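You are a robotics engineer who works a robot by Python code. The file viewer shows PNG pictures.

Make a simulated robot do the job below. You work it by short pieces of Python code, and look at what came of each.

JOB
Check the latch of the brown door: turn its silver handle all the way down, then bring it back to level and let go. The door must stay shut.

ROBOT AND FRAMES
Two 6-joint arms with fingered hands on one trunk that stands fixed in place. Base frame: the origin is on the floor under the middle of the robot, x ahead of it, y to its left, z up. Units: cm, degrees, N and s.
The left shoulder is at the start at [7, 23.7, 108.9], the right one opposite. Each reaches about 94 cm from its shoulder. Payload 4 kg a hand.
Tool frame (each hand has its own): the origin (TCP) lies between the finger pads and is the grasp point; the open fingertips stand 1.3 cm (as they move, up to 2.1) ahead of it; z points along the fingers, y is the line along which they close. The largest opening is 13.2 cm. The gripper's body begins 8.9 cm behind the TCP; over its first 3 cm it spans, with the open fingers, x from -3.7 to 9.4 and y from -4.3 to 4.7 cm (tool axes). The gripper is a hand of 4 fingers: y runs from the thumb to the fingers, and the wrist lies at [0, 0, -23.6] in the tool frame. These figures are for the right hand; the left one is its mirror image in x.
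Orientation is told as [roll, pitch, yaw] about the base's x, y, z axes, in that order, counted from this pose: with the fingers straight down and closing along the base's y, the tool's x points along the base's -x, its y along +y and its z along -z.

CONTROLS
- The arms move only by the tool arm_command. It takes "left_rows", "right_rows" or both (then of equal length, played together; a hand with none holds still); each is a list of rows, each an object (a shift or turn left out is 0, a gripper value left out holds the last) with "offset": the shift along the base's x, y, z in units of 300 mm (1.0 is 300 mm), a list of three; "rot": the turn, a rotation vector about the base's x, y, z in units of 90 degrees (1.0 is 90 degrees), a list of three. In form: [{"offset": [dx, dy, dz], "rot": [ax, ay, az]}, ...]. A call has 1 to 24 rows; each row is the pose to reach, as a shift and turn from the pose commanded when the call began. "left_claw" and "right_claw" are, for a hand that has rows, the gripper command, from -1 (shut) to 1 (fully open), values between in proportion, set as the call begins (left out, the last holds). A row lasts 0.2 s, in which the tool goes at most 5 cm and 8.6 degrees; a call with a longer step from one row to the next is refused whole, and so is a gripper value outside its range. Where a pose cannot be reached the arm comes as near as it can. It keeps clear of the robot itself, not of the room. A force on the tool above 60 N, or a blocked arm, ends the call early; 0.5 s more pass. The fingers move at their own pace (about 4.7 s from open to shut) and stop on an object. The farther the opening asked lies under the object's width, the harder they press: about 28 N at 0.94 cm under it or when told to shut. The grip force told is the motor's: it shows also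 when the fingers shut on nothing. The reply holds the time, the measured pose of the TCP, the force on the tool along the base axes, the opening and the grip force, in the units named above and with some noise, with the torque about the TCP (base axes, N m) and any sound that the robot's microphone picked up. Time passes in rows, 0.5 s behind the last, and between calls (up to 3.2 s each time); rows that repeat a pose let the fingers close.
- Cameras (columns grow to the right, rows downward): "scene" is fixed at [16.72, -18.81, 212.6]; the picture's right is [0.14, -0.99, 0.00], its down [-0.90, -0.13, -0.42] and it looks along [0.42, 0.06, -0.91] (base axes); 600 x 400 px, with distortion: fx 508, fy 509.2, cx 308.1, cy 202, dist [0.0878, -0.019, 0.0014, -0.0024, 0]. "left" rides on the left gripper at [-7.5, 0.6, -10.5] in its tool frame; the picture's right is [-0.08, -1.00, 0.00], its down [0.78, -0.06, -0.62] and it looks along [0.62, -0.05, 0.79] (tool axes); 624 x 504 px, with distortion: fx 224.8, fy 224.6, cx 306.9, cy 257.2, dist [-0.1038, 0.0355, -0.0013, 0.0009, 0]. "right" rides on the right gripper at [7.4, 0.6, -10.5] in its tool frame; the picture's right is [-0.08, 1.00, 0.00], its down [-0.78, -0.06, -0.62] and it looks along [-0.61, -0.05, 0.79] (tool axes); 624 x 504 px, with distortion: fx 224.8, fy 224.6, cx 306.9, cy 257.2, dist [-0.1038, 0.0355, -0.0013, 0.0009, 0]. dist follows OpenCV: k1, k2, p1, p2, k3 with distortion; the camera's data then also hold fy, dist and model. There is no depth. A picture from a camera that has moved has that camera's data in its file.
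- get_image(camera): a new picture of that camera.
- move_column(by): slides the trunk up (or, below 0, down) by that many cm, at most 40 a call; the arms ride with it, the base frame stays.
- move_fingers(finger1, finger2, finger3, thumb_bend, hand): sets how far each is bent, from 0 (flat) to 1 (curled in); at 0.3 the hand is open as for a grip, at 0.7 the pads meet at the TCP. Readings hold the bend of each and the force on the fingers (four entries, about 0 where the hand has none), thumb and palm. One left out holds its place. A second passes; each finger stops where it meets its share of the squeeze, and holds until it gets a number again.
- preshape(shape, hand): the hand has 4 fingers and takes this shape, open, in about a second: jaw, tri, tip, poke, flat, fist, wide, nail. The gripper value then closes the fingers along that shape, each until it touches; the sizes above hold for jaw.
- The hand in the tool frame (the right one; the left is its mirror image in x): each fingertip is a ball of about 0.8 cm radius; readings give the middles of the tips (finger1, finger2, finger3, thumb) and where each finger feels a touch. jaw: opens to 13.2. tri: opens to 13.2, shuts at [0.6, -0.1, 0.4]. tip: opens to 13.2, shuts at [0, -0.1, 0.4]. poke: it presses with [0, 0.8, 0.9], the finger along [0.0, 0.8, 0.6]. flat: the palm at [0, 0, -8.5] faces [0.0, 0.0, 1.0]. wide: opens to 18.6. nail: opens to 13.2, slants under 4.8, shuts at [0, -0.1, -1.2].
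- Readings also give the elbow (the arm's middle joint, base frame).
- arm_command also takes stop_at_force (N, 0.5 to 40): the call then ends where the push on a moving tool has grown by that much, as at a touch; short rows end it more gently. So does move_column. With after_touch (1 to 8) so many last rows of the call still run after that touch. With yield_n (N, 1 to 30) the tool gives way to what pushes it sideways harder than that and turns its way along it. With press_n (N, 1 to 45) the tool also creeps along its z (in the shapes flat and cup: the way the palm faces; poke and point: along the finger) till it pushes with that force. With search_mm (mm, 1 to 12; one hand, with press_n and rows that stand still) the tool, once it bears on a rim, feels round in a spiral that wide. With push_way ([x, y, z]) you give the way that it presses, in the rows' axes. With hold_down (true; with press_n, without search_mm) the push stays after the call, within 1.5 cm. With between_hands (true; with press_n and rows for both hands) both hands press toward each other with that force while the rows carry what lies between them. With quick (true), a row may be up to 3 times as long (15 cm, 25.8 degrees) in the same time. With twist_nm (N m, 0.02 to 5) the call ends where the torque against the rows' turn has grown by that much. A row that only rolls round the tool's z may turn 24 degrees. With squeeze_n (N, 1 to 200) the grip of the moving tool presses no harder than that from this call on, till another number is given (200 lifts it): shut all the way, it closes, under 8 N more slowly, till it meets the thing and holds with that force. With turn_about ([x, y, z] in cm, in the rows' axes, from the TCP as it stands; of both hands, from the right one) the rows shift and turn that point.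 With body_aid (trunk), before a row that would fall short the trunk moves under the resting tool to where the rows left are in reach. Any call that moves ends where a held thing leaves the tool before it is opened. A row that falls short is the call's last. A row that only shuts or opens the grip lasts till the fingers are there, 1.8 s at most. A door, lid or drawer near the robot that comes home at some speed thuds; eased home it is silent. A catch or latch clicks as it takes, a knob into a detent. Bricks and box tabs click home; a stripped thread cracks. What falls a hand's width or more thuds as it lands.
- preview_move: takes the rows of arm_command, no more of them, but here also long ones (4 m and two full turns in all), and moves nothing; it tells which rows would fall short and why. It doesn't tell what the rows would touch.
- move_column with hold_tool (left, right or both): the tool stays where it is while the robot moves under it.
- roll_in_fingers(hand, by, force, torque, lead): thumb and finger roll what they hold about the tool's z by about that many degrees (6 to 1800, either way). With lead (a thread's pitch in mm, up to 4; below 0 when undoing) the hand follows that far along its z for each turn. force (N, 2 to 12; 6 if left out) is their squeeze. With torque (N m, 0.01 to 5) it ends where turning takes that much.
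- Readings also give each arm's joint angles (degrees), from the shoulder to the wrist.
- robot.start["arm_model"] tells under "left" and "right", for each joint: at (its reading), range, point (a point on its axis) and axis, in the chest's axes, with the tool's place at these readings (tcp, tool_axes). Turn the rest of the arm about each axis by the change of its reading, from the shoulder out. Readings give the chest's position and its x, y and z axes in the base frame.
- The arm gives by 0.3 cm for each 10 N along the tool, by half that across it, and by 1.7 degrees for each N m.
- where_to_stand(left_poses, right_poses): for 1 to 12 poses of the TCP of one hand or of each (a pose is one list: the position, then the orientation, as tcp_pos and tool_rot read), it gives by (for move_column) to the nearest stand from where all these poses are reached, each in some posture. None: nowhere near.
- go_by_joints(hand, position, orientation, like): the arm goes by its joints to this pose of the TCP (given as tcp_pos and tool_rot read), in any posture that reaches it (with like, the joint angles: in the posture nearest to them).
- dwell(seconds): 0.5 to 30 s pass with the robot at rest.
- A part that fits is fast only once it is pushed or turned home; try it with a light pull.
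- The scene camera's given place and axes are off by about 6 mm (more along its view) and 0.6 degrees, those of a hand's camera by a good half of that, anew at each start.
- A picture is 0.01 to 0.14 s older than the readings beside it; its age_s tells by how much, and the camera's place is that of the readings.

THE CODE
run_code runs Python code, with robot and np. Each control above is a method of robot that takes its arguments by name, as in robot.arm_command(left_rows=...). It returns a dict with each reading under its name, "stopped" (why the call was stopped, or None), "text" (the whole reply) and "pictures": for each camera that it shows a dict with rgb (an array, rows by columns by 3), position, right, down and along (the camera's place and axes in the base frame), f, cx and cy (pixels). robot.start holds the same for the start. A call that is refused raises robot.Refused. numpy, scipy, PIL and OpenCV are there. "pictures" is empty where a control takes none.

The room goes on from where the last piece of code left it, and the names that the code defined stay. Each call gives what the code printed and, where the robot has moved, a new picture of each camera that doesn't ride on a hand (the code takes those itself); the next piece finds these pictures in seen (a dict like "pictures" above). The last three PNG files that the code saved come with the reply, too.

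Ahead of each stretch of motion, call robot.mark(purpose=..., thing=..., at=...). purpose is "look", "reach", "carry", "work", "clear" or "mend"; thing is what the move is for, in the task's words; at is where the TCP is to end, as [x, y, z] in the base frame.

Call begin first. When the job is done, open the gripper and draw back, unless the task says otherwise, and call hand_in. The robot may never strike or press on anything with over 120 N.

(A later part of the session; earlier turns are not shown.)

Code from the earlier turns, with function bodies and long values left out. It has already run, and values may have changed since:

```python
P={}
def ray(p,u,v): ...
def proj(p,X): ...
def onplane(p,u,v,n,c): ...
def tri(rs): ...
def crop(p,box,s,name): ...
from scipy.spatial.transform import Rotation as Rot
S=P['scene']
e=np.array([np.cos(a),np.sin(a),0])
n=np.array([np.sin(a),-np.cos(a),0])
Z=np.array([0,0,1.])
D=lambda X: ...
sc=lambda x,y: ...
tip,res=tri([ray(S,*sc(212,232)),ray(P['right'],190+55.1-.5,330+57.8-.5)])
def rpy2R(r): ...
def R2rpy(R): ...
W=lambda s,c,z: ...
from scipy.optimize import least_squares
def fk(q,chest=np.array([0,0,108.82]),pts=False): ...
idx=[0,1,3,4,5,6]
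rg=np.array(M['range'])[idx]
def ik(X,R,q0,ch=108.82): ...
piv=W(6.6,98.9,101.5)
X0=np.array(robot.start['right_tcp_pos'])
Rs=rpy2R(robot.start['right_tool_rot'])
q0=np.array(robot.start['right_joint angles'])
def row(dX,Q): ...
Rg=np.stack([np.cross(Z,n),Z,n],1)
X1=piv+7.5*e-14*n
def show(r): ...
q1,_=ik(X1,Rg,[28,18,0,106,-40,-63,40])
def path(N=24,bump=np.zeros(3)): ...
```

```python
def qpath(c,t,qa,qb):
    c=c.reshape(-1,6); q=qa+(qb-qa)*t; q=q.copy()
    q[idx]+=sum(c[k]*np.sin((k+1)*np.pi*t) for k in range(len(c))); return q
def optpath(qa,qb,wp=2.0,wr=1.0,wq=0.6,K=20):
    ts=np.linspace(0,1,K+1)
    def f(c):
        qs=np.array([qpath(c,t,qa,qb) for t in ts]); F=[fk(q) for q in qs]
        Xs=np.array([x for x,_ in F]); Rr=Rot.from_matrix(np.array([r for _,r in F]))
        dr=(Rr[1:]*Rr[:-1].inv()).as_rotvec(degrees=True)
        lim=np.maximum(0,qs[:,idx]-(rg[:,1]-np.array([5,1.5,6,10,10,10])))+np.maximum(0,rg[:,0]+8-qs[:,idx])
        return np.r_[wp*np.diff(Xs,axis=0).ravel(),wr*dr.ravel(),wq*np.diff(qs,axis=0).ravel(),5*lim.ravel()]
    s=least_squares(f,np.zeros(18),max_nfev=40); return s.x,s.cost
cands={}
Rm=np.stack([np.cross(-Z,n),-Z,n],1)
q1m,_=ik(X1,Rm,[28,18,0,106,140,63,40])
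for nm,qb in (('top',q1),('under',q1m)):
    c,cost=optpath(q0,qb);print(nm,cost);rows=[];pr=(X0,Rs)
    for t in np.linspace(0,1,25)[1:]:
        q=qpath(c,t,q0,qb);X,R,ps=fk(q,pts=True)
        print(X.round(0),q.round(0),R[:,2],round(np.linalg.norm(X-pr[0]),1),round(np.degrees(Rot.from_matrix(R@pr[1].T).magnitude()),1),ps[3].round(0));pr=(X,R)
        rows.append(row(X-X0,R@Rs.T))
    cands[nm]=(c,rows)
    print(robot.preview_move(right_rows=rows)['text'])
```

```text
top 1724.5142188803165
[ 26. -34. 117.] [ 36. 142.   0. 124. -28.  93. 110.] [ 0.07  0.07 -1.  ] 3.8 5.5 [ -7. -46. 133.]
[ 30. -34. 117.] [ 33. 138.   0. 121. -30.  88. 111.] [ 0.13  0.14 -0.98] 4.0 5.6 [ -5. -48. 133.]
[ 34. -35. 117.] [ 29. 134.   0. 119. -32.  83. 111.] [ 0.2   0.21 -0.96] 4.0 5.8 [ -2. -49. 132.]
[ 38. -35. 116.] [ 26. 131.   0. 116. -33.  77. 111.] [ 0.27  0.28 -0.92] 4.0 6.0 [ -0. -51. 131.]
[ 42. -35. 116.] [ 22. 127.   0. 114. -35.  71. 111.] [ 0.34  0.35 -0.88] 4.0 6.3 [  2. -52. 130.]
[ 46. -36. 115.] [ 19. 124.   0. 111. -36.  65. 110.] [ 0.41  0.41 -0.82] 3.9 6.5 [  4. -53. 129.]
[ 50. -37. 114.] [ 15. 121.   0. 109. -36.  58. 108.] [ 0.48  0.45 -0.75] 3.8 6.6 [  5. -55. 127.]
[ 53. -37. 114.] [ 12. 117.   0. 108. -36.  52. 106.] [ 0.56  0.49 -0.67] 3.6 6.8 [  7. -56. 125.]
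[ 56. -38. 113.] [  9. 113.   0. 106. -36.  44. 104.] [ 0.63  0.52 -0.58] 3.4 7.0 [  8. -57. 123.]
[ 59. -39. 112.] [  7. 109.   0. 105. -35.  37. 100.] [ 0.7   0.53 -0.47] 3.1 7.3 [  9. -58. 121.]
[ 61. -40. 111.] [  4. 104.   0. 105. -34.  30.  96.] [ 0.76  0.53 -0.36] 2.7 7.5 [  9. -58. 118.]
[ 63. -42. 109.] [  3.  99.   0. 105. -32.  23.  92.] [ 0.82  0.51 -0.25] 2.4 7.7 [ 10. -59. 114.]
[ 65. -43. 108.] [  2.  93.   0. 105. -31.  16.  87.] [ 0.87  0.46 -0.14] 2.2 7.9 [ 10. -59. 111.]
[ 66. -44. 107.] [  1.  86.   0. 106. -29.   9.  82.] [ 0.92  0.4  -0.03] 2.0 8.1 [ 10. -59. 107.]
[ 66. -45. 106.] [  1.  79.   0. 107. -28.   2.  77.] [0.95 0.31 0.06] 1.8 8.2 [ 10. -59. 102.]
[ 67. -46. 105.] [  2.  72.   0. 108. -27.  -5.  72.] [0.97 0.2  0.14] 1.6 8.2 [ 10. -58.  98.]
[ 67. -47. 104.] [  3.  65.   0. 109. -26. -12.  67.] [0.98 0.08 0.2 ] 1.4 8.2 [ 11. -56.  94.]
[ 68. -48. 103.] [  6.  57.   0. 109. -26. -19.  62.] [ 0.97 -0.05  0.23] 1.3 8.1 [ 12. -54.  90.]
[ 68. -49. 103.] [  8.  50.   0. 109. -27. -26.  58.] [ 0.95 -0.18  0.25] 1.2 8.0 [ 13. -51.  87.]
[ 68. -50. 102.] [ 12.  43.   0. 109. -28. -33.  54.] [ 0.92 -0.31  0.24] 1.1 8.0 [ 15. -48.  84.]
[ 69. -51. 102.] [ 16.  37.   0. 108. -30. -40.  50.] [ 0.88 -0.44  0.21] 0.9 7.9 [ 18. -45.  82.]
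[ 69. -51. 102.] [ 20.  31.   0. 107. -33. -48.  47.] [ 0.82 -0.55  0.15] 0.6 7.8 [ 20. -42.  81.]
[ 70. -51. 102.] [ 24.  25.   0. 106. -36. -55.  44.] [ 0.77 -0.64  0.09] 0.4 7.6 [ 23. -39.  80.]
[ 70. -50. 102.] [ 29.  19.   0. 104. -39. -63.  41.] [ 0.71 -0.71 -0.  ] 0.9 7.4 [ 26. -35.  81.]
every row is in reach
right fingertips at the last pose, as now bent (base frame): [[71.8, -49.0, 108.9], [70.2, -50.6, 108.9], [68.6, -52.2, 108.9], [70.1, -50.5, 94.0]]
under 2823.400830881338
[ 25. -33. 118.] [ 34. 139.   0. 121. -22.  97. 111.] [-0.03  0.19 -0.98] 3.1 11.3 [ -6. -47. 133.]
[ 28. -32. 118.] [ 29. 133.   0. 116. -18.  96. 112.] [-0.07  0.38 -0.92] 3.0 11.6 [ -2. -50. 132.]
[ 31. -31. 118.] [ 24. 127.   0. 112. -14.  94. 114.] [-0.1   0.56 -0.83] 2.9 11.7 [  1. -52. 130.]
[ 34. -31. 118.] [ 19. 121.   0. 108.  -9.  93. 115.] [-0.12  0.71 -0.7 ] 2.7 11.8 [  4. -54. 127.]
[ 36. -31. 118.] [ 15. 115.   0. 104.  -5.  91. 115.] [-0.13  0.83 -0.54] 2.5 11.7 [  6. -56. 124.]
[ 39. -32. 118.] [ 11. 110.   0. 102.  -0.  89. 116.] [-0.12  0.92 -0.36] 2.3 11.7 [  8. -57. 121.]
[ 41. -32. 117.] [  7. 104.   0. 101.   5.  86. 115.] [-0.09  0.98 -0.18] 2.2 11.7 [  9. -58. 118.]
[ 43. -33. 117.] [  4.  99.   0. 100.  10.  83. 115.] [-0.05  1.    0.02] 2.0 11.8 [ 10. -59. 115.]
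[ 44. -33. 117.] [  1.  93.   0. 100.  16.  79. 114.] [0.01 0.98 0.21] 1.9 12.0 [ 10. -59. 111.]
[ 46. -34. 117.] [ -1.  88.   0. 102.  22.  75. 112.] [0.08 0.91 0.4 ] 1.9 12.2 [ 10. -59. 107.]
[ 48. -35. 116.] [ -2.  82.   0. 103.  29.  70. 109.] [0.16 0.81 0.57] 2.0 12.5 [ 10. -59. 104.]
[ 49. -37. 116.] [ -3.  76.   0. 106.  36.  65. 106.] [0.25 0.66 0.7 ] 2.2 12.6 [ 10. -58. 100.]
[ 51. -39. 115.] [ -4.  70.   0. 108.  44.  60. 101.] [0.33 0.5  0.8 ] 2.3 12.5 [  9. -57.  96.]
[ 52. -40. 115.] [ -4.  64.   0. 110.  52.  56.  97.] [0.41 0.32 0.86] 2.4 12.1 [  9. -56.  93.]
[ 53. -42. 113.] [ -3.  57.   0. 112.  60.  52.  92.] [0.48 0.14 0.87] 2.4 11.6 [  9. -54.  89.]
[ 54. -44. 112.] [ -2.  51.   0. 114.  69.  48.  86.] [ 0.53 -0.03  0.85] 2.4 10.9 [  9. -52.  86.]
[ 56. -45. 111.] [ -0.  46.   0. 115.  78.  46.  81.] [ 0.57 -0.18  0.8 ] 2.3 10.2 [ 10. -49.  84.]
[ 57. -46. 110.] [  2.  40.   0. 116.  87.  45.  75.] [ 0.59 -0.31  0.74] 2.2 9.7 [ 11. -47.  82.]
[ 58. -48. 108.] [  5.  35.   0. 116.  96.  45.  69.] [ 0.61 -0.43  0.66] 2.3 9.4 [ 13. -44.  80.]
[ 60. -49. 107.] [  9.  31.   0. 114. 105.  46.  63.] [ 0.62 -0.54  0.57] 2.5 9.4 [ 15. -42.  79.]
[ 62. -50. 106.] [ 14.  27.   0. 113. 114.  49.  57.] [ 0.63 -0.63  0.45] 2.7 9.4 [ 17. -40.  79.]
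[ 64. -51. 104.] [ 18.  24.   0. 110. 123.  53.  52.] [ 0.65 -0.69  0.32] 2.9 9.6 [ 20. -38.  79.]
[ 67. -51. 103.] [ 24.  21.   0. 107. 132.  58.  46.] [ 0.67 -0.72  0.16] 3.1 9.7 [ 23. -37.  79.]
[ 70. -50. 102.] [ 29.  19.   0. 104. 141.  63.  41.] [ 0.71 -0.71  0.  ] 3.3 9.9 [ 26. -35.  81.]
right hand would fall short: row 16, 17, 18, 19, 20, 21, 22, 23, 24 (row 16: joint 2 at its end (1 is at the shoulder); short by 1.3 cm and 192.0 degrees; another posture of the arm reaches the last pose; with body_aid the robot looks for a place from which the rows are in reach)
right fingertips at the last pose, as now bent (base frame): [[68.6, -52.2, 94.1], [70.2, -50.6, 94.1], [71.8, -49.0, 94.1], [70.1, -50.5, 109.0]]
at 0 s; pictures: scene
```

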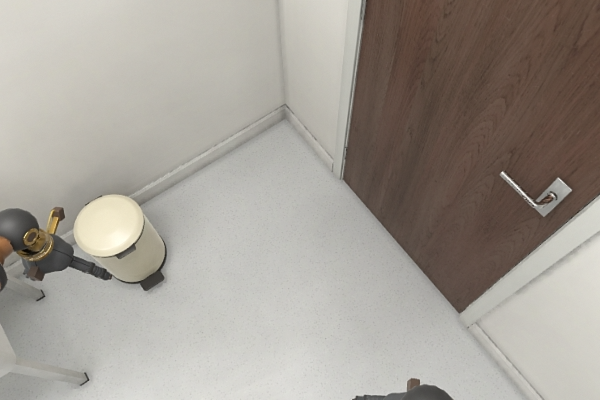

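```python
c,rows=cands['top']
ext=[rows[i] for i in (1,3,5,7,9,11,12,13,14,15,16,17,19,21,23)]
for ang in (0,10,20,30,40,50,60):
    Q=Rot.from_rotvec(-n*np.radians(ang)).as_matrix()
    ext.append(row(piv+Q@(7.5*e)-X0,Q@Rg@Rs.T))
print(robot.preview_move(right_rows=ext)['text'])
```

```text
every row is in reach
right fingertips at the last pose, as now bent (base frame): [[82.8, -57.8, 96.8], [82.0, -58.6, 98.7], [81.1, -59.4, 100.7], [72.7, -67.7, 91.3]]
at 0 s; pictures: scene
```

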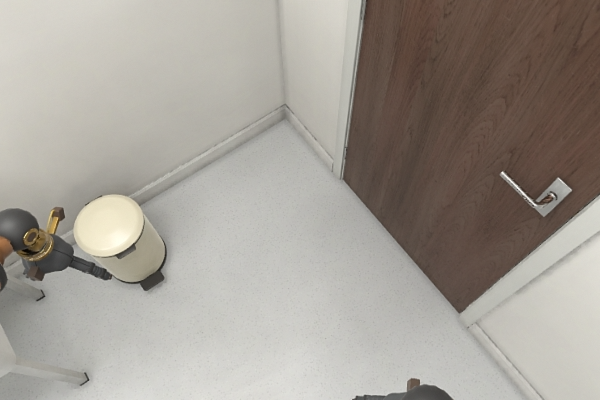

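```python
robot.mark(purpose='reach',thing='silver handle of the brown door',at=[float(v) for v in piv+7.5*e])
r=robot.arm_command(right_rows=rows,right_claw=0.15)
show(r)
r1=robot.get_image(camera='right');P1=r1['pictures']['right']
crop(P1,(0,0,624,504),2,'r1.png')
print({k:v for k,v in P1.items() if k!='rgb'})
print(proj(P1,[tip,piv,piv+5*n]))
```

```text
stopped: None
time: 4.1
right_tcp_pos: [66.35, -45.0, 105.47]
right_tool_rot: [94.2, -30.8, -74.4]
right_wrist_force: [-0.5, -0.2, -0.8]
right_ft_torque: [0.01, -0.01, 0.0]
right_grip_width: 7.58
right_finger_force: 0.2
right_shape: jaw
right_bend: [0.47, 0.47, 0.47, 0.48]
right_finger forces: [0.0, 0.0, 0.0, 0.0, 0.0, 0.0]
right_fingertips: [[2.28, 4.51, 0.52], [-0.01, 4.46, 0.45], [-2.25, 4.6, 0.44], [-0.06, -4.82, 0.43]]
right_joint angles: [0.8, 79.1, 0.0, 106.7, -24.4, 1.4, 73.3]
right_elbow: [10.2, -58.97, 102.39]
right hand out of reach, approached as far as the arm can: row 16 (row 16: the arm can't take that pose from this posture; short by 1.5 cm and 8.0 degrees)
right joints allow a turn about the tool's z of: [190.0, -270.0]
trunk travel left (down, up): [-57.1, 36.9]
chest position: [0.07, 0.01, 108.99]
chest axes: [[1.0, 0.0002, -0.0004], [-0.0002, 1.0, 0.0002], [0.0004, -0.0002, 1.0]]
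door frame pos [ 15.23  78.71 105.47] F [-0.5  -0.21 -0.8 ] T [0.   0.01 0.  ]
{'position': array([ 54.73, -41.78, 101.45]), 'right': array([-0.19,  0.41,  0.89]), 'down': array([-0.39, -0.87,  0.31]), 'along': array([ 0.9 , -0.29,  0.32]), 'f': 224.8, 'cx': 306.9, 'cy': 257.2, 'fy': 224.6, 'dist': array([-0.1 ,  0.04, -0.  ,  0.  ,  0.  ]), 'model': 'radial', 'age_s': 0.019}
[[221.5  274.45]
 [191.71 367.12]
 [192.7  363.7 ]]
at 4 s; pictures: scene, r1.png
```

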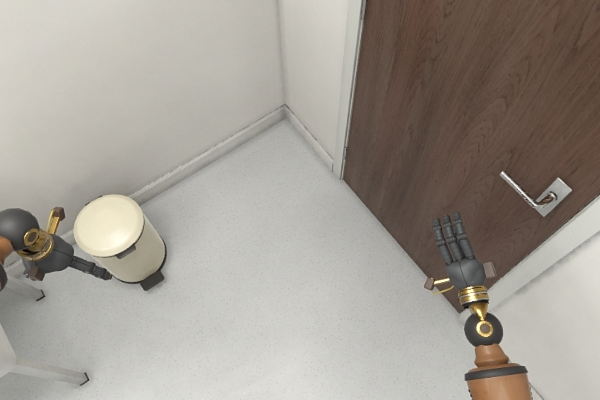

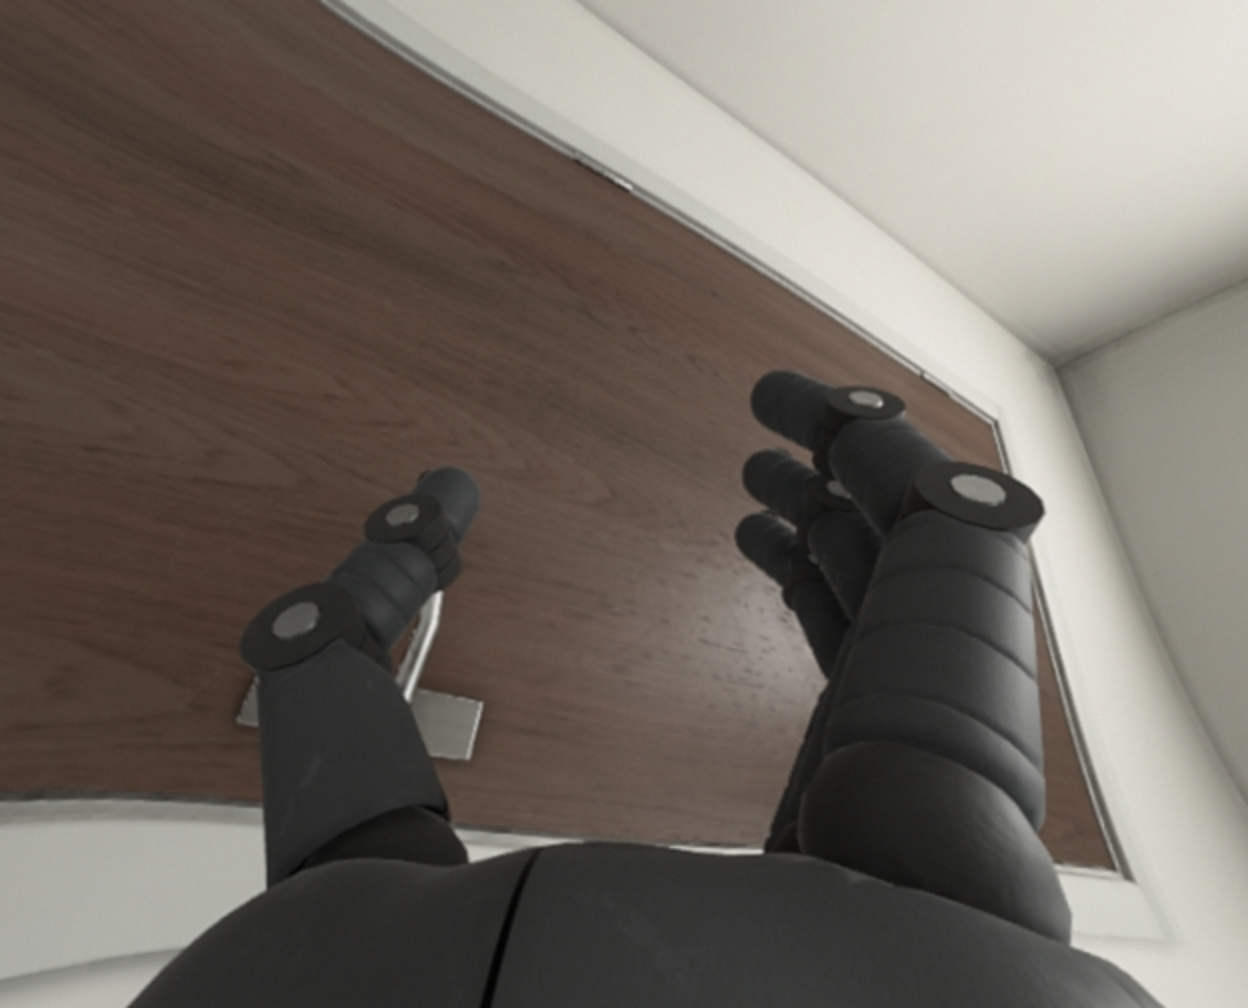

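```python
qa=np.array(r['right_joint angles']);mx=0
for t in np.linspace(0,1,9):
    X,R=fk(qa+(q1-qa)*t);print(D(X));mx=max(mx,X@n)
if mx<91:
    try:
        r=robot.go_by_joints(hand='right',position=[float(v) for v in X1],orientation=[float(v) for v in R2rpy(Rg)],like=[float(v) for v in q1])
        show(r)
        r2=robot.get_image(camera='right');P2=r2['pictures']['right']
        crop(P2,(0,0,624,504),2,'r2.png')
        crop(P2,(230,130,380,280),7,'r2c.png')
        print(proj(P2,[tip,piv,piv+5*n]))
    except robot.Refused as ex: print('refused',ex)
```

```text
[ 15.19  78.62 105.33]
[ 14.03  81.26 106.63]
[ 12.79  83.48 107.35]
[ 11.68  85.21 107.46]
[ 10.91  86.41 106.97]
[ 10.66  87.03 105.98]
[ 11.06  87.02 104.61]
[ 12.2   86.33 103.06]
[ 14.1  84.9 101.5]
refused it found no way there; nothing moved
at 4 s; pictures: scene
```

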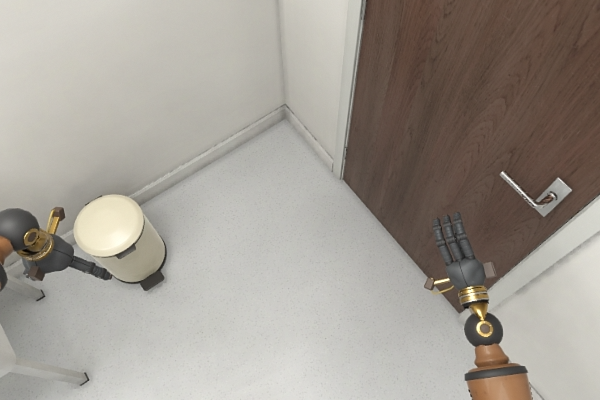

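```python
Xa,Ra=fk(qa)
Xm=np.array(r['right_tcp_pos']);Rm_=rpy2R(r['right_tool_rot'])
X15,R15=fk(qpath(c,15/24,q0,q1))
print(Xa,Xm,X15,Rot.from_matrix(Ra@Rm_.T).as_rotvec(degrees=True),Rot.from_matrix(R15@Rm_.T).as_rotvec(degrees=True))
def rest(N=11,lead=0.0):
    rows=[];pr=(Xa,Ra)
    for k in range(1,N+1):
        u=k/N;t=15/24+9/24*u
        sm=u*u*(3-2*u)
        q=qpath(c,t,q0,q1)+(qa-qpath(c,15/24,q0,q1))*(1-sm)
        q[5]-=lead*np.sin(np.pi*u)
        X,R=fk(q)
        print(q.round(1),D(X),round(np.degrees(Rot.from_matrix(R@pr[1].T).magnitude()),1));pr=(X,R)
        rows.append(row(X-Xa,R@Ra.T))
    return rows
for N,lead in ((9,0),(10,4)):
    rw=rest(N,lead);print(robot.preview_move(right_rows=rw)['text'])
```

```text
[ 66.26 -44.97 105.33] [ 66.35 -45.   105.47] [ 66.25 -44.92 105.65] [-0.1   0.04  0.02] [-0.07 -0.    0.16]
[  1.6  71.9   0.  107.7 -23.4  -5.5  68.2] [ 14.79  79.79 104.12] 8.0
[  3.1  64.5   0.  108.5 -23.1 -12.4  63.6] [ 14.38  80.85 103.13] 8.0
[  5.3  57.2   0.  109.1 -23.6 -19.3  59.3] [ 13.99  81.84 102.41] 8.0
[  8.2  50.1   0.  109.4 -24.8 -26.3  55.5] [ 13.64  82.81 101.95] 7.9
[ 11.6  43.3   0.  109.1 -26.8 -33.3  52. ] [ 13.32  83.74 101.69] 7.9
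[ 15.4  36.8   0.  108.5 -29.4 -40.5  49. ] [ 13.1   84.55 101.58] 7.9
[ 19.7  30.6   0.  107.4 -32.5 -47.7  46.1] [ 13.06  85.11 101.53] 7.8
[ 24.2  24.6   0.  106.  -35.8 -55.1  43.4] [ 13.34  85.28 101.52] 7.7
[ 28.8  18.8   0.  104.5 -39.2 -62.5  40.6] [ 14.1  84.9 101.5] 7.4
every row is in reach
right fingertips at the last pose, as now bent (base frame): [[71.9, -48.9, 106.2], [70.3, -50.6, 106.2], [68.7, -52.2, 106.2], [70.2, -50.5, 96.9]]
[  1.5  72.6   0.  107.6 -23.5  -6.1  68.7] [ 14.55  80.1  104.29] 8.3
[  2.8  66.    0.  108.4 -23.1 -13.4  64.5] [ 13.84  81.38 103.29] 8.2
[  4.6  59.4   0.  109.  -23.3 -20.5  60.5] [ 13.16  82.47 102.4 ] 7.9
[  6.9  52.9   0.  109.3 -24.2 -27.3  56.9] [ 12.6   83.38 101.68] 7.6
[  9.8  46.6   0.  109.3 -25.7 -33.8  53.7] [ 12.21  84.13 101.16] 7.2
[ 13.1  40.6   0.  108.9 -27.7 -40.   50.8] [ 12.01  84.73 100.87] 6.9
[ 16.7  34.9   0.  108.2 -30.3 -45.9  48.1] [ 12.05  85.16 100.8 ] 6.5
[ 20.6  29.4   0.  107.1 -33.1 -51.6  45.6] [ 12.37  85.38 100.91] 6.2
[ 24.7  24.    0.  105.9 -36.2 -57.1  43.1] [ 13.03  85.32 101.16] 5.8
[ 28.8  18.8   0.  104.5 -39.2 -62.5  40.6] [ 14.1  84.9 101.5] 5.4
every row is in reach
right fingertips at the last pose, as now bent (base frame): [[71.9, -48.9, 106.2], [70.3, -50.6, 106.2], [68.7, -52.2, 106.2], [70.2, -50.5, 96.9]]
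at 4 s; pictures: scene
```

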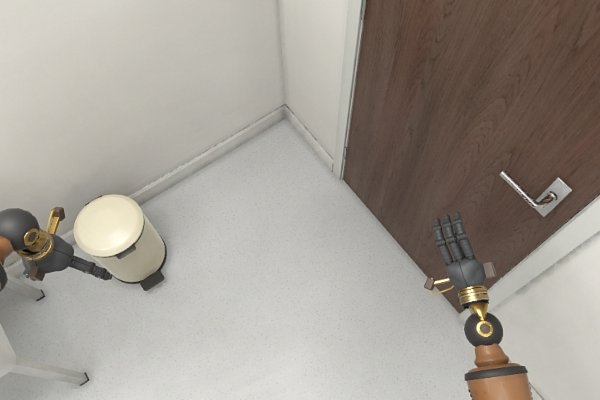

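```python
rw=rest(10,4)
r=robot.arm_command(right_rows=rw)
show(r)
r2=robot.get_image(camera='right');P2=r2['pictures']['right']
crop(P2,(0,0,624,504),2,'r2.png')
crop(P2,(230,130,380,280),7,'r2c.png')
print(proj(P2,[tip,piv,piv+5*n]))
```

```text
[  1.5  72.6   0.  107.6 -23.5  -6.1  68.7] [ 14.55  80.1  104.29] 8.3
[  2.8  66.    0.  108.4 -23.1 -13.4  64.5] [ 13.84  81.38 103.29] 8.2
[  4.6  59.4   0.  109.  -23.3 -20.5  60.5] [ 13.16  82.47 102.4 ] 7.9
[  6.9  52.9   0.  109.3 -24.2 -27.3  56.9] [ 12.6   83.38 101.68] 7.6
[  9.8  46.6   0.  109.3 -25.7 -33.8  53.7] [ 12.21  84.13 101.16] 7.2
[ 13.1  40.6   0.  108.9 -27.7 -40.   50.8] [ 12.01  84.73 100.87] 6.9
[ 16.7  34.9   0.  108.2 -30.3 -45.9  48.1] [ 12.05  85.16 100.8 ] 6.5
[ 20.6  29.4   0.  107.1 -33.1 -51.6  45.6] [ 12.37  85.38 100.91] 6.2
[ 24.7  24.    0.  105.9 -36.2 -57.1  43.1] [ 13.03  85.32 101.16] 5.8
[ 28.8  18.8   0.  104.5 -39.2 -62.5  40.6] [ 14.1  84.9 101.5] 5.4
stopped: None
time: 6.6
right_tcp_pos: [70.08, -50.39, 101.7]
right_tool_rot: [90.1, 0.2, -135.0]
right_wrist_force: [-0.5, -0.8, 0.1]
right_ft_torque: [-0.02, -0.02, 0.05]
right_grip_width: 7.58
right_finger_force: 0.2
right_shape: jaw
right_bend: [0.47, 0.47, 0.47, 0.48]
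right_finger forces: [0.0, 0.0, 0.0, 0.0, 0.1, 0.0]
right_fingertips: [[2.28, 4.51, 0.52], [-0.01, 4.46, 0.45], [-2.25, 4.6, 0.44], [-0.06, -4.82, 0.43]]
right_joint angles: [29.0, 18.9, 0.0, 104.2, -39.1, -62.2, 40.7]
right_elbow: [26.28, -35.18, 80.57]
right joints allow a turn about the tool's z of: [130.0, -210.0]
trunk travel left (down, up): [-57.3, 36.7]
chest position: [0.06, -0.02, 108.99]
chest axes: [[1.0, -0.0014, -0.0001], [0.0014, 1.0, 0.0006], [0.0001, -0.0006, 1.0]]
door frame pos [ 14.07  85.16 101.7 ] F [-0.92  0.21  0.1 ] T [-0.03  0.    0.05]
[[302.07 131.39]
 [310.37 233.21]
 [309.91 214.81]]
at 7 s; pictures: scene, r2.png, r2c.png
```

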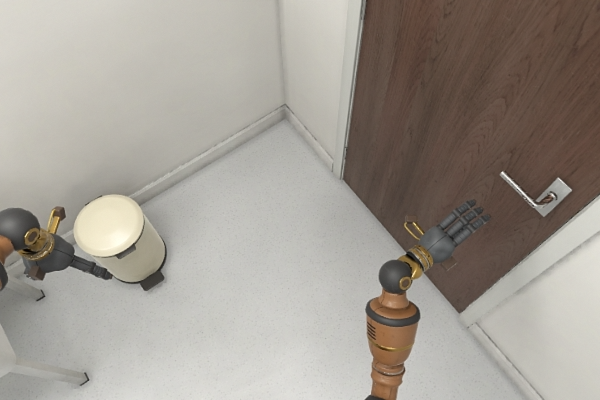

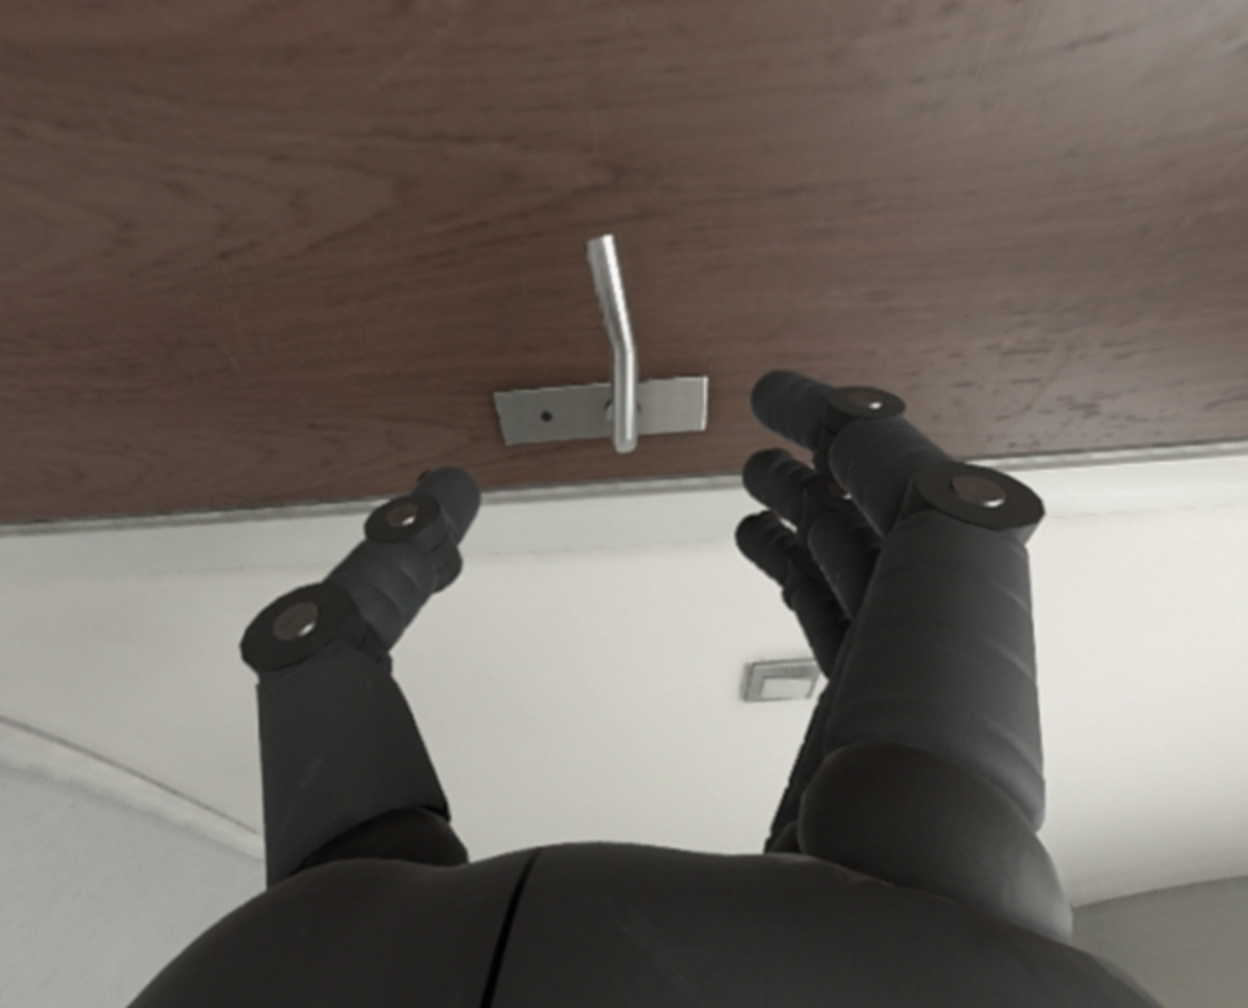

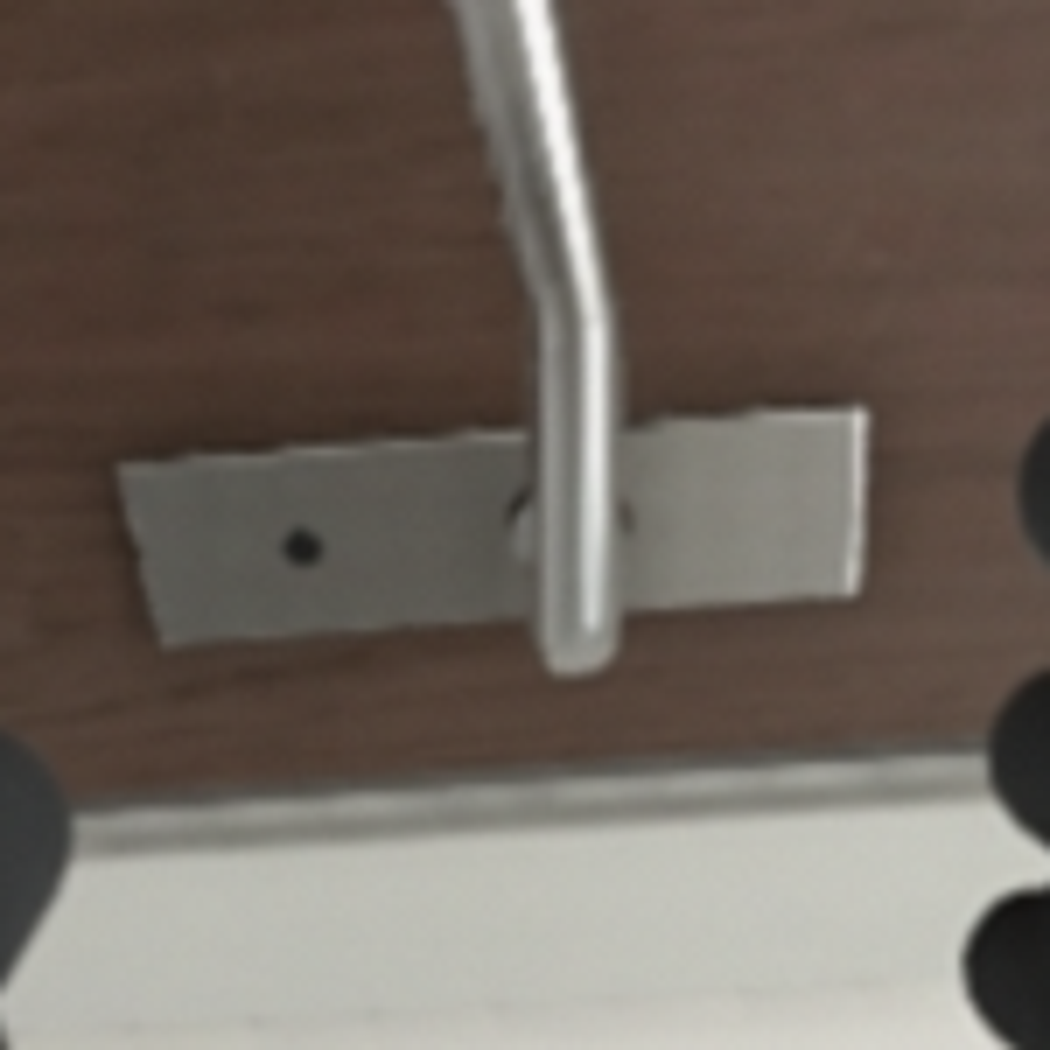

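```python
crop(P1,(110,280,250,390),8,'a.png')
crop(P2,(270,105,340,235),8,'b.png')
S2=seen['scene']
crop(S2,(400,160,580,280),7,'c.png')
```

```text
at 7 s; pictures: a.png, b.png, c.png
```

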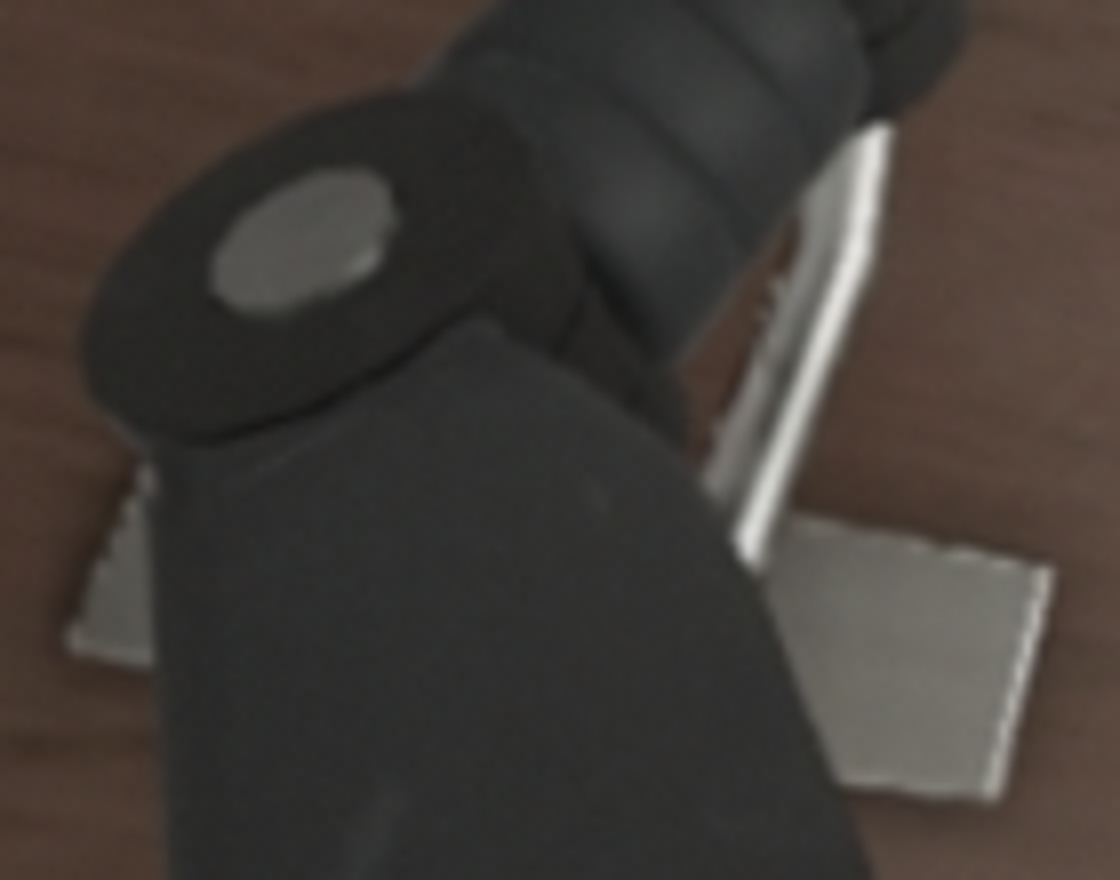

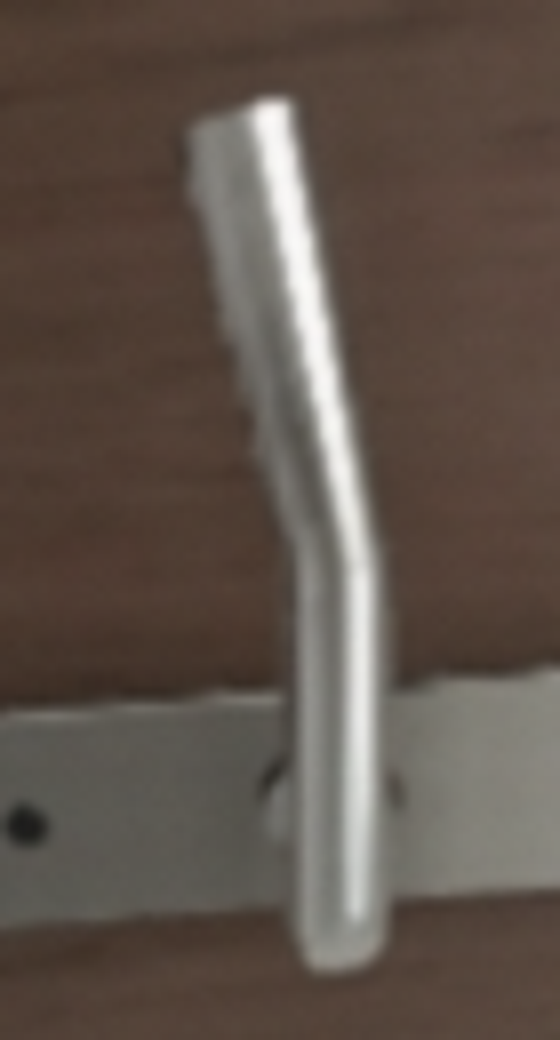

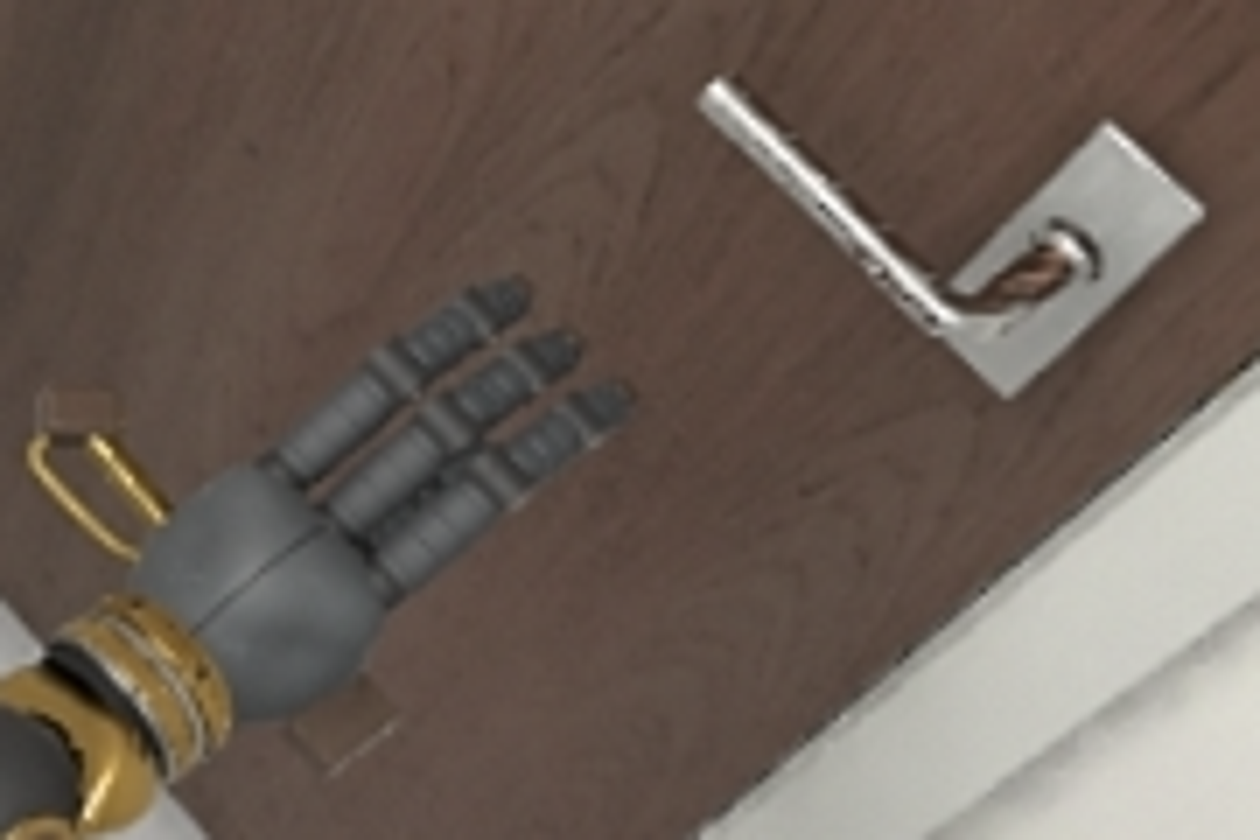

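```python
cv=lambda x0,y0,s:(lambda x,y:np.array([x0+x/s-.5,y0+y/s-.5]))
fS=cv(480,150,10);fS2=cv(400,160,7);f0=cv(190,330,10);f0b=cv(220,190,7);fSc=cv(320,150,5);f1=cv(110,280,8);f2=cv(230,130,7);f2b=cv(270,105,8);fF=cv(0,0,2)
cams={'S':S,'0':P['right'],'1':P1,'2':P2}
obs=[('S','tl',fS(781,275)),('S','tr',fS(921,405)),('S','br',fS(640,672)),('S','tip',fS(212,230)),('S','rose',fS(722,468)),
('S','f1',fS2(510,297)),('S','f2',fS2(560,350)),('S','f3',fS2(612,402)),('S','d1',fSc(118,148)),('S','d2',fSc(700,819)),
('0','tip',f0(551,578)),('0','bl',f0(258,254)),('0','d1',f0b(826,572)),('0','d2',f0b(206,141)),
('1','tl',f1(1052,568)),('1','tr',f1(998,800)),('1','br',f1(66,652)),('1','bend',f1(832,250)),
('2','tl',f2(866,407)),('2','tr',f2(857,595)),('2','bl',f2(118,465)),('2','br',f2(163,647)),('2','tip',f2b(240,112)),('2','bend',f2b(338,560)),('2','rose',f2(571,528)),('2','key',f2(302,547)),
('2','f1',fF(782,402)),('2','f2',fF(770,477)),('2','f3',fF(760,537)),('2','th',fF(450,497))]
Xh=np.array(r2['right_tcp_pos']) if 'right_tcp_pos' in r2 else np.array(r['right_tcp_pos']);Rh=rpy2R(r['right_tool_rot'])
ft={k:Xh+Rh@np.array(v) for k,v in zip(['f1','f2','f3','th'],[[2.3,4.53,.47],[0,4.53,.47],[-2.3,4.53,.47],[0,-4.8,.42]])}
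def adj(p,d):
    B=np.stack([p['right'],p['down'],p['along']],1);B2=B@Rot.from_rotvec(d[3:],degrees=True).as_matrix()
    return {**p,'position':p['position']+B@d[:3],'right':B2[:,0],'down':B2[:,1],'along':B2[:,2]}
def model(x):
    a,s0,cp,hw,zt,zb,zr,zk,cb,st,ztip,sb,zbend,s1,s2,zd=x[12:]
    a=np.radians(a);e_=np.array([np.cos(a),np.sin(a),0]);n_=np.array([np.sin(a),-np.cos(a),0]);w=lambda s,c,z:s*e_+c*n_+z*Z
    return dict(ft,tl=w(s0+hw,cp,zt),tr=w(s0-hw,cp,zt),bl=w(s0+hw,cp,zb),br=w(s0-hw,cp,zb),rose=w(s0,cp-.3,zr),key=w(s0,cp,zk),tip=w(st,cb,ztip),bend=w(sb,cb,zbend),d1=w(s1,cp+.3,zd),d2=w(s2,cp+.3,zd),piv=w(s0,cb,zr))
def res(x):
    m=model(x);o=[]
    for cn,k,uv in obs:
        sg=2.0 if (k in ft and cn=='2') else 1.0 if k in('bend','rose','tip') else .6
        o+=list((proj(adj(cams[cn],x[:6] if cn=='S' else x[6:12]),m[k])[0]-uv)/sg)
    return np.r_[o,x[:6]/np.array([.5,.5,.9,.5,.5,.5]),x[6:12]/.3,(x[-1]-.8)/.5]
x0=np.r_[np.zeros(12),44.9,7.5,104,2.1,108,92.7,101.5,96,98.9,19,101.5,14,102,78,0,.8]
s=least_squares(res,x0);print(s.cost,s.x[:12],s.x[12:]);print(np.sqrt(np.diag(np.linalg.inv(s.jac.T@s.jac)))[12:])
for (cn,k,uv),rr in zip(obs,s.fun[:2*len(obs)].reshape(-1,2)): print(cn,k,rr)
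m=model(s.x)
for k,v in m.items(): print(k,v,D(v))
BA=s.x.copy()
```

```text
7.9739848870265275 [-0.02  0.3  -0.65  0.38 -0.07 -0.39  0.09  0.04  0.26 -0.41  0.04  0.07] [ 44.78   7.54 104.93   2.07 107.83  92.84 101.82  96.23  99.65  19.2
 101.47  13.61 102.25  79.29   1.11   1.04]
[0.33 0.6  0.16 0.03 0.07 0.1  0.15 0.12 0.26 0.56 0.11 0.57 0.1  0.92
 0.79 0.42]
S tl [-0.18 -0.35]
S tr [ 0.17 -0.44]
S br [ 0.25 -0.6 ]
S tip [0.06 0.09]
S rose [ 0.32 -0.8 ]
S f1 [-0.04  0.95]
S f2 [-0.01  0.54]
S f3 [-0.25  0.55]
S d1 [ 0.13 -0.42]
S d2 [-0.39  0.13]
0 tip [ 0.12 -0.21]
0 bl [0.74 1.09]
0 d1 [ 0.03 -0.79]
0 d2 [-0.23 -0.1 ]
1 tl [ 0.34 -0.58]
1 tr [-0.24  0.22]
1 br [-1.12 -0.62]
1 bend [0.16 0.16]
2 tl [-0.29  0.35]
2 tr [0.09 0.02]
2 bl [0.62 0.79]
2 br [ 0.52 -0.14]
2 tip [ 0.08 -0.03]
2 bend [-0.18 -0.08]
2 rose [-0.25  0.6 ]
2 key [0. 0.]
2 f1 [-0.24 -0.13]
2 f2 [-0.08 -0.32]
2 f3 [-0.02 -0.33]
2 th [0.6  0.03]
f1 [ 72.02 -49.1  106.24] [ 16.36  85.62 106.24]
f2 [ 70.4  -50.73 106.23] [ 14.06  85.62 106.23]
f3 [ 68.77 -52.35 106.22] [ 11.76  85.63 106.22]
th [ 70.39 -50.68  96.9 ] [14.09 85.59 96.9 ]
tl [ 80.73 -67.71 107.83] [  9.39 104.95 107.83]
tr [ 77.79 -70.63 107.83] [  5.24 104.94 107.83]
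bl [ 80.73 -67.71  92.84] [  9.39 104.95  92.84]
br [ 77.79 -70.63  92.84] [  5.24 104.94  92.84]
rose [ 79.05 -68.96 101.82] [  7.32 104.64 101.82]
key [ 79.26 -69.17  96.23] [  7.32 104.94  96.23]
tip [ 83.82 -57.21 101.47] [ 18.99  99.69 101.47]
bend [ 79.85 -61.15 102.25] [ 13.4   99.68 102.25]
d1 [130.4  -18.85   1.04] [ 79.06 105.4    1.04]
d2 [ 74.9  -73.91   1.04] [  0.88 105.23   1.04]
piv [ 75.54 -65.43 101.82] [  7.33  99.67 101.82]
at 7 s; pictures: none, as the robot has not moved
```

```python
a=np.radians(44.85); e=np.array([np.cos(a),np.sin(a),0]); n=np.array([np.sin(a),-np.cos(a),0])
piv=m['piv']+0.05*e+0.03*Z
Qa=lambda ang:Rot.from_rotvec(-n*np.radians(ang)).as_matrix()
Rg=Qa(6)@np.stack([np.cross(Z,n),Z,n],1)
G=piv+8.0*e+0.12*Z
Xc=np.array(r['right_tcp_pos']);Rc=rpy2R(r['right_tool_rot'])
rv=Rot.from_matrix(Rg@Rc.T).as_rotvec();d=G-Xc;dn=(d@n)*n;dl=d-dn
rw=[]
for t in (0.12,0.32,0.54,0.73,0.87,0.96,1.0):
    u=min(1,t/0.75);rw.append(row(dn*t+dl*u,Rot.from_rotvec(rv*u).as_matrix()))
robot.mark(purpose='reach',thing='silver handle of the brown door',at=[float(v) for v in G])
r=robot.arm_command(right_rows=rw,right_claw=-0.35)
show(r);print(D(G))
r3=robot.get_image(camera='right');P3=r3['pictures']['right']
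crop(P3,(0,0,624,504),2,'r3.png')
crop(P3,(200,170,420,370),5,'r3c.png')
for k in ('tip','bend','piv','tl','tr','bl','br','key','rose'): print(k,(proj(adj(P3,BA[6:12]),m[k])[0]+.5-[200,170])*5)
```

```text
stopped: None
time: 9.3
right_tcp_pos: [81.25, -59.4, 101.99]
right_tool_rot: [89.9, -5.8, -135.1]
right_wrist_force: [0.4, -0.4, 0.1]
right_ft_torque: [0.0, 0.01, 0.01]
right_grip_width: 4.33
right_finger_force: 0.1
right_shape: jaw
right_bend: [0.57, 0.57, 0.57, 0.57]
right_finger forces: [0.1, 0.1, 0.0, 0.0, 0.0, 0.0]
right_fingertips: [[2.3, 2.89, 0.59], [0.03, 2.89, 0.47], [-2.26, 2.93, 0.44], [0.0, -3.12, 0.44]]
right_joint angles: [47.2, 22.1, 0.0, 69.7, -40.9, -45.1, 42.5]
right_elbow: [33.74, -37.2, 88.68]
right joints allow a turn about the tool's z of: [130.0, -210.0]
trunk travel left (down, up): [-57.3, 36.7]
chest position: [0.07, 0.03, 108.99]
chest axes: [[1.0, 0.0005, -0.0002], [-0.0005, 1.0, 0.0], [0.0002, 0.0, 1.0]]
door frame pos [ 15.71  99.41 101.99] F [0.   0.57 0.1 ] T [ 0.01 -0.01  0.01]
[ 15.46  99.66 101.97]
tip [485.53  94.78]
bend [548.67 523.37]
piv [510.62 797.52]
tl [838.12 493.39]
tr [799.94 640.83]
bl [ 40.14 477.69]
br [ 90.15 626.62]
key [233.67 561.  ]
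rose [515.28 577.97]
at 9 s; pictures: scene, r3.png, r3c.png
```

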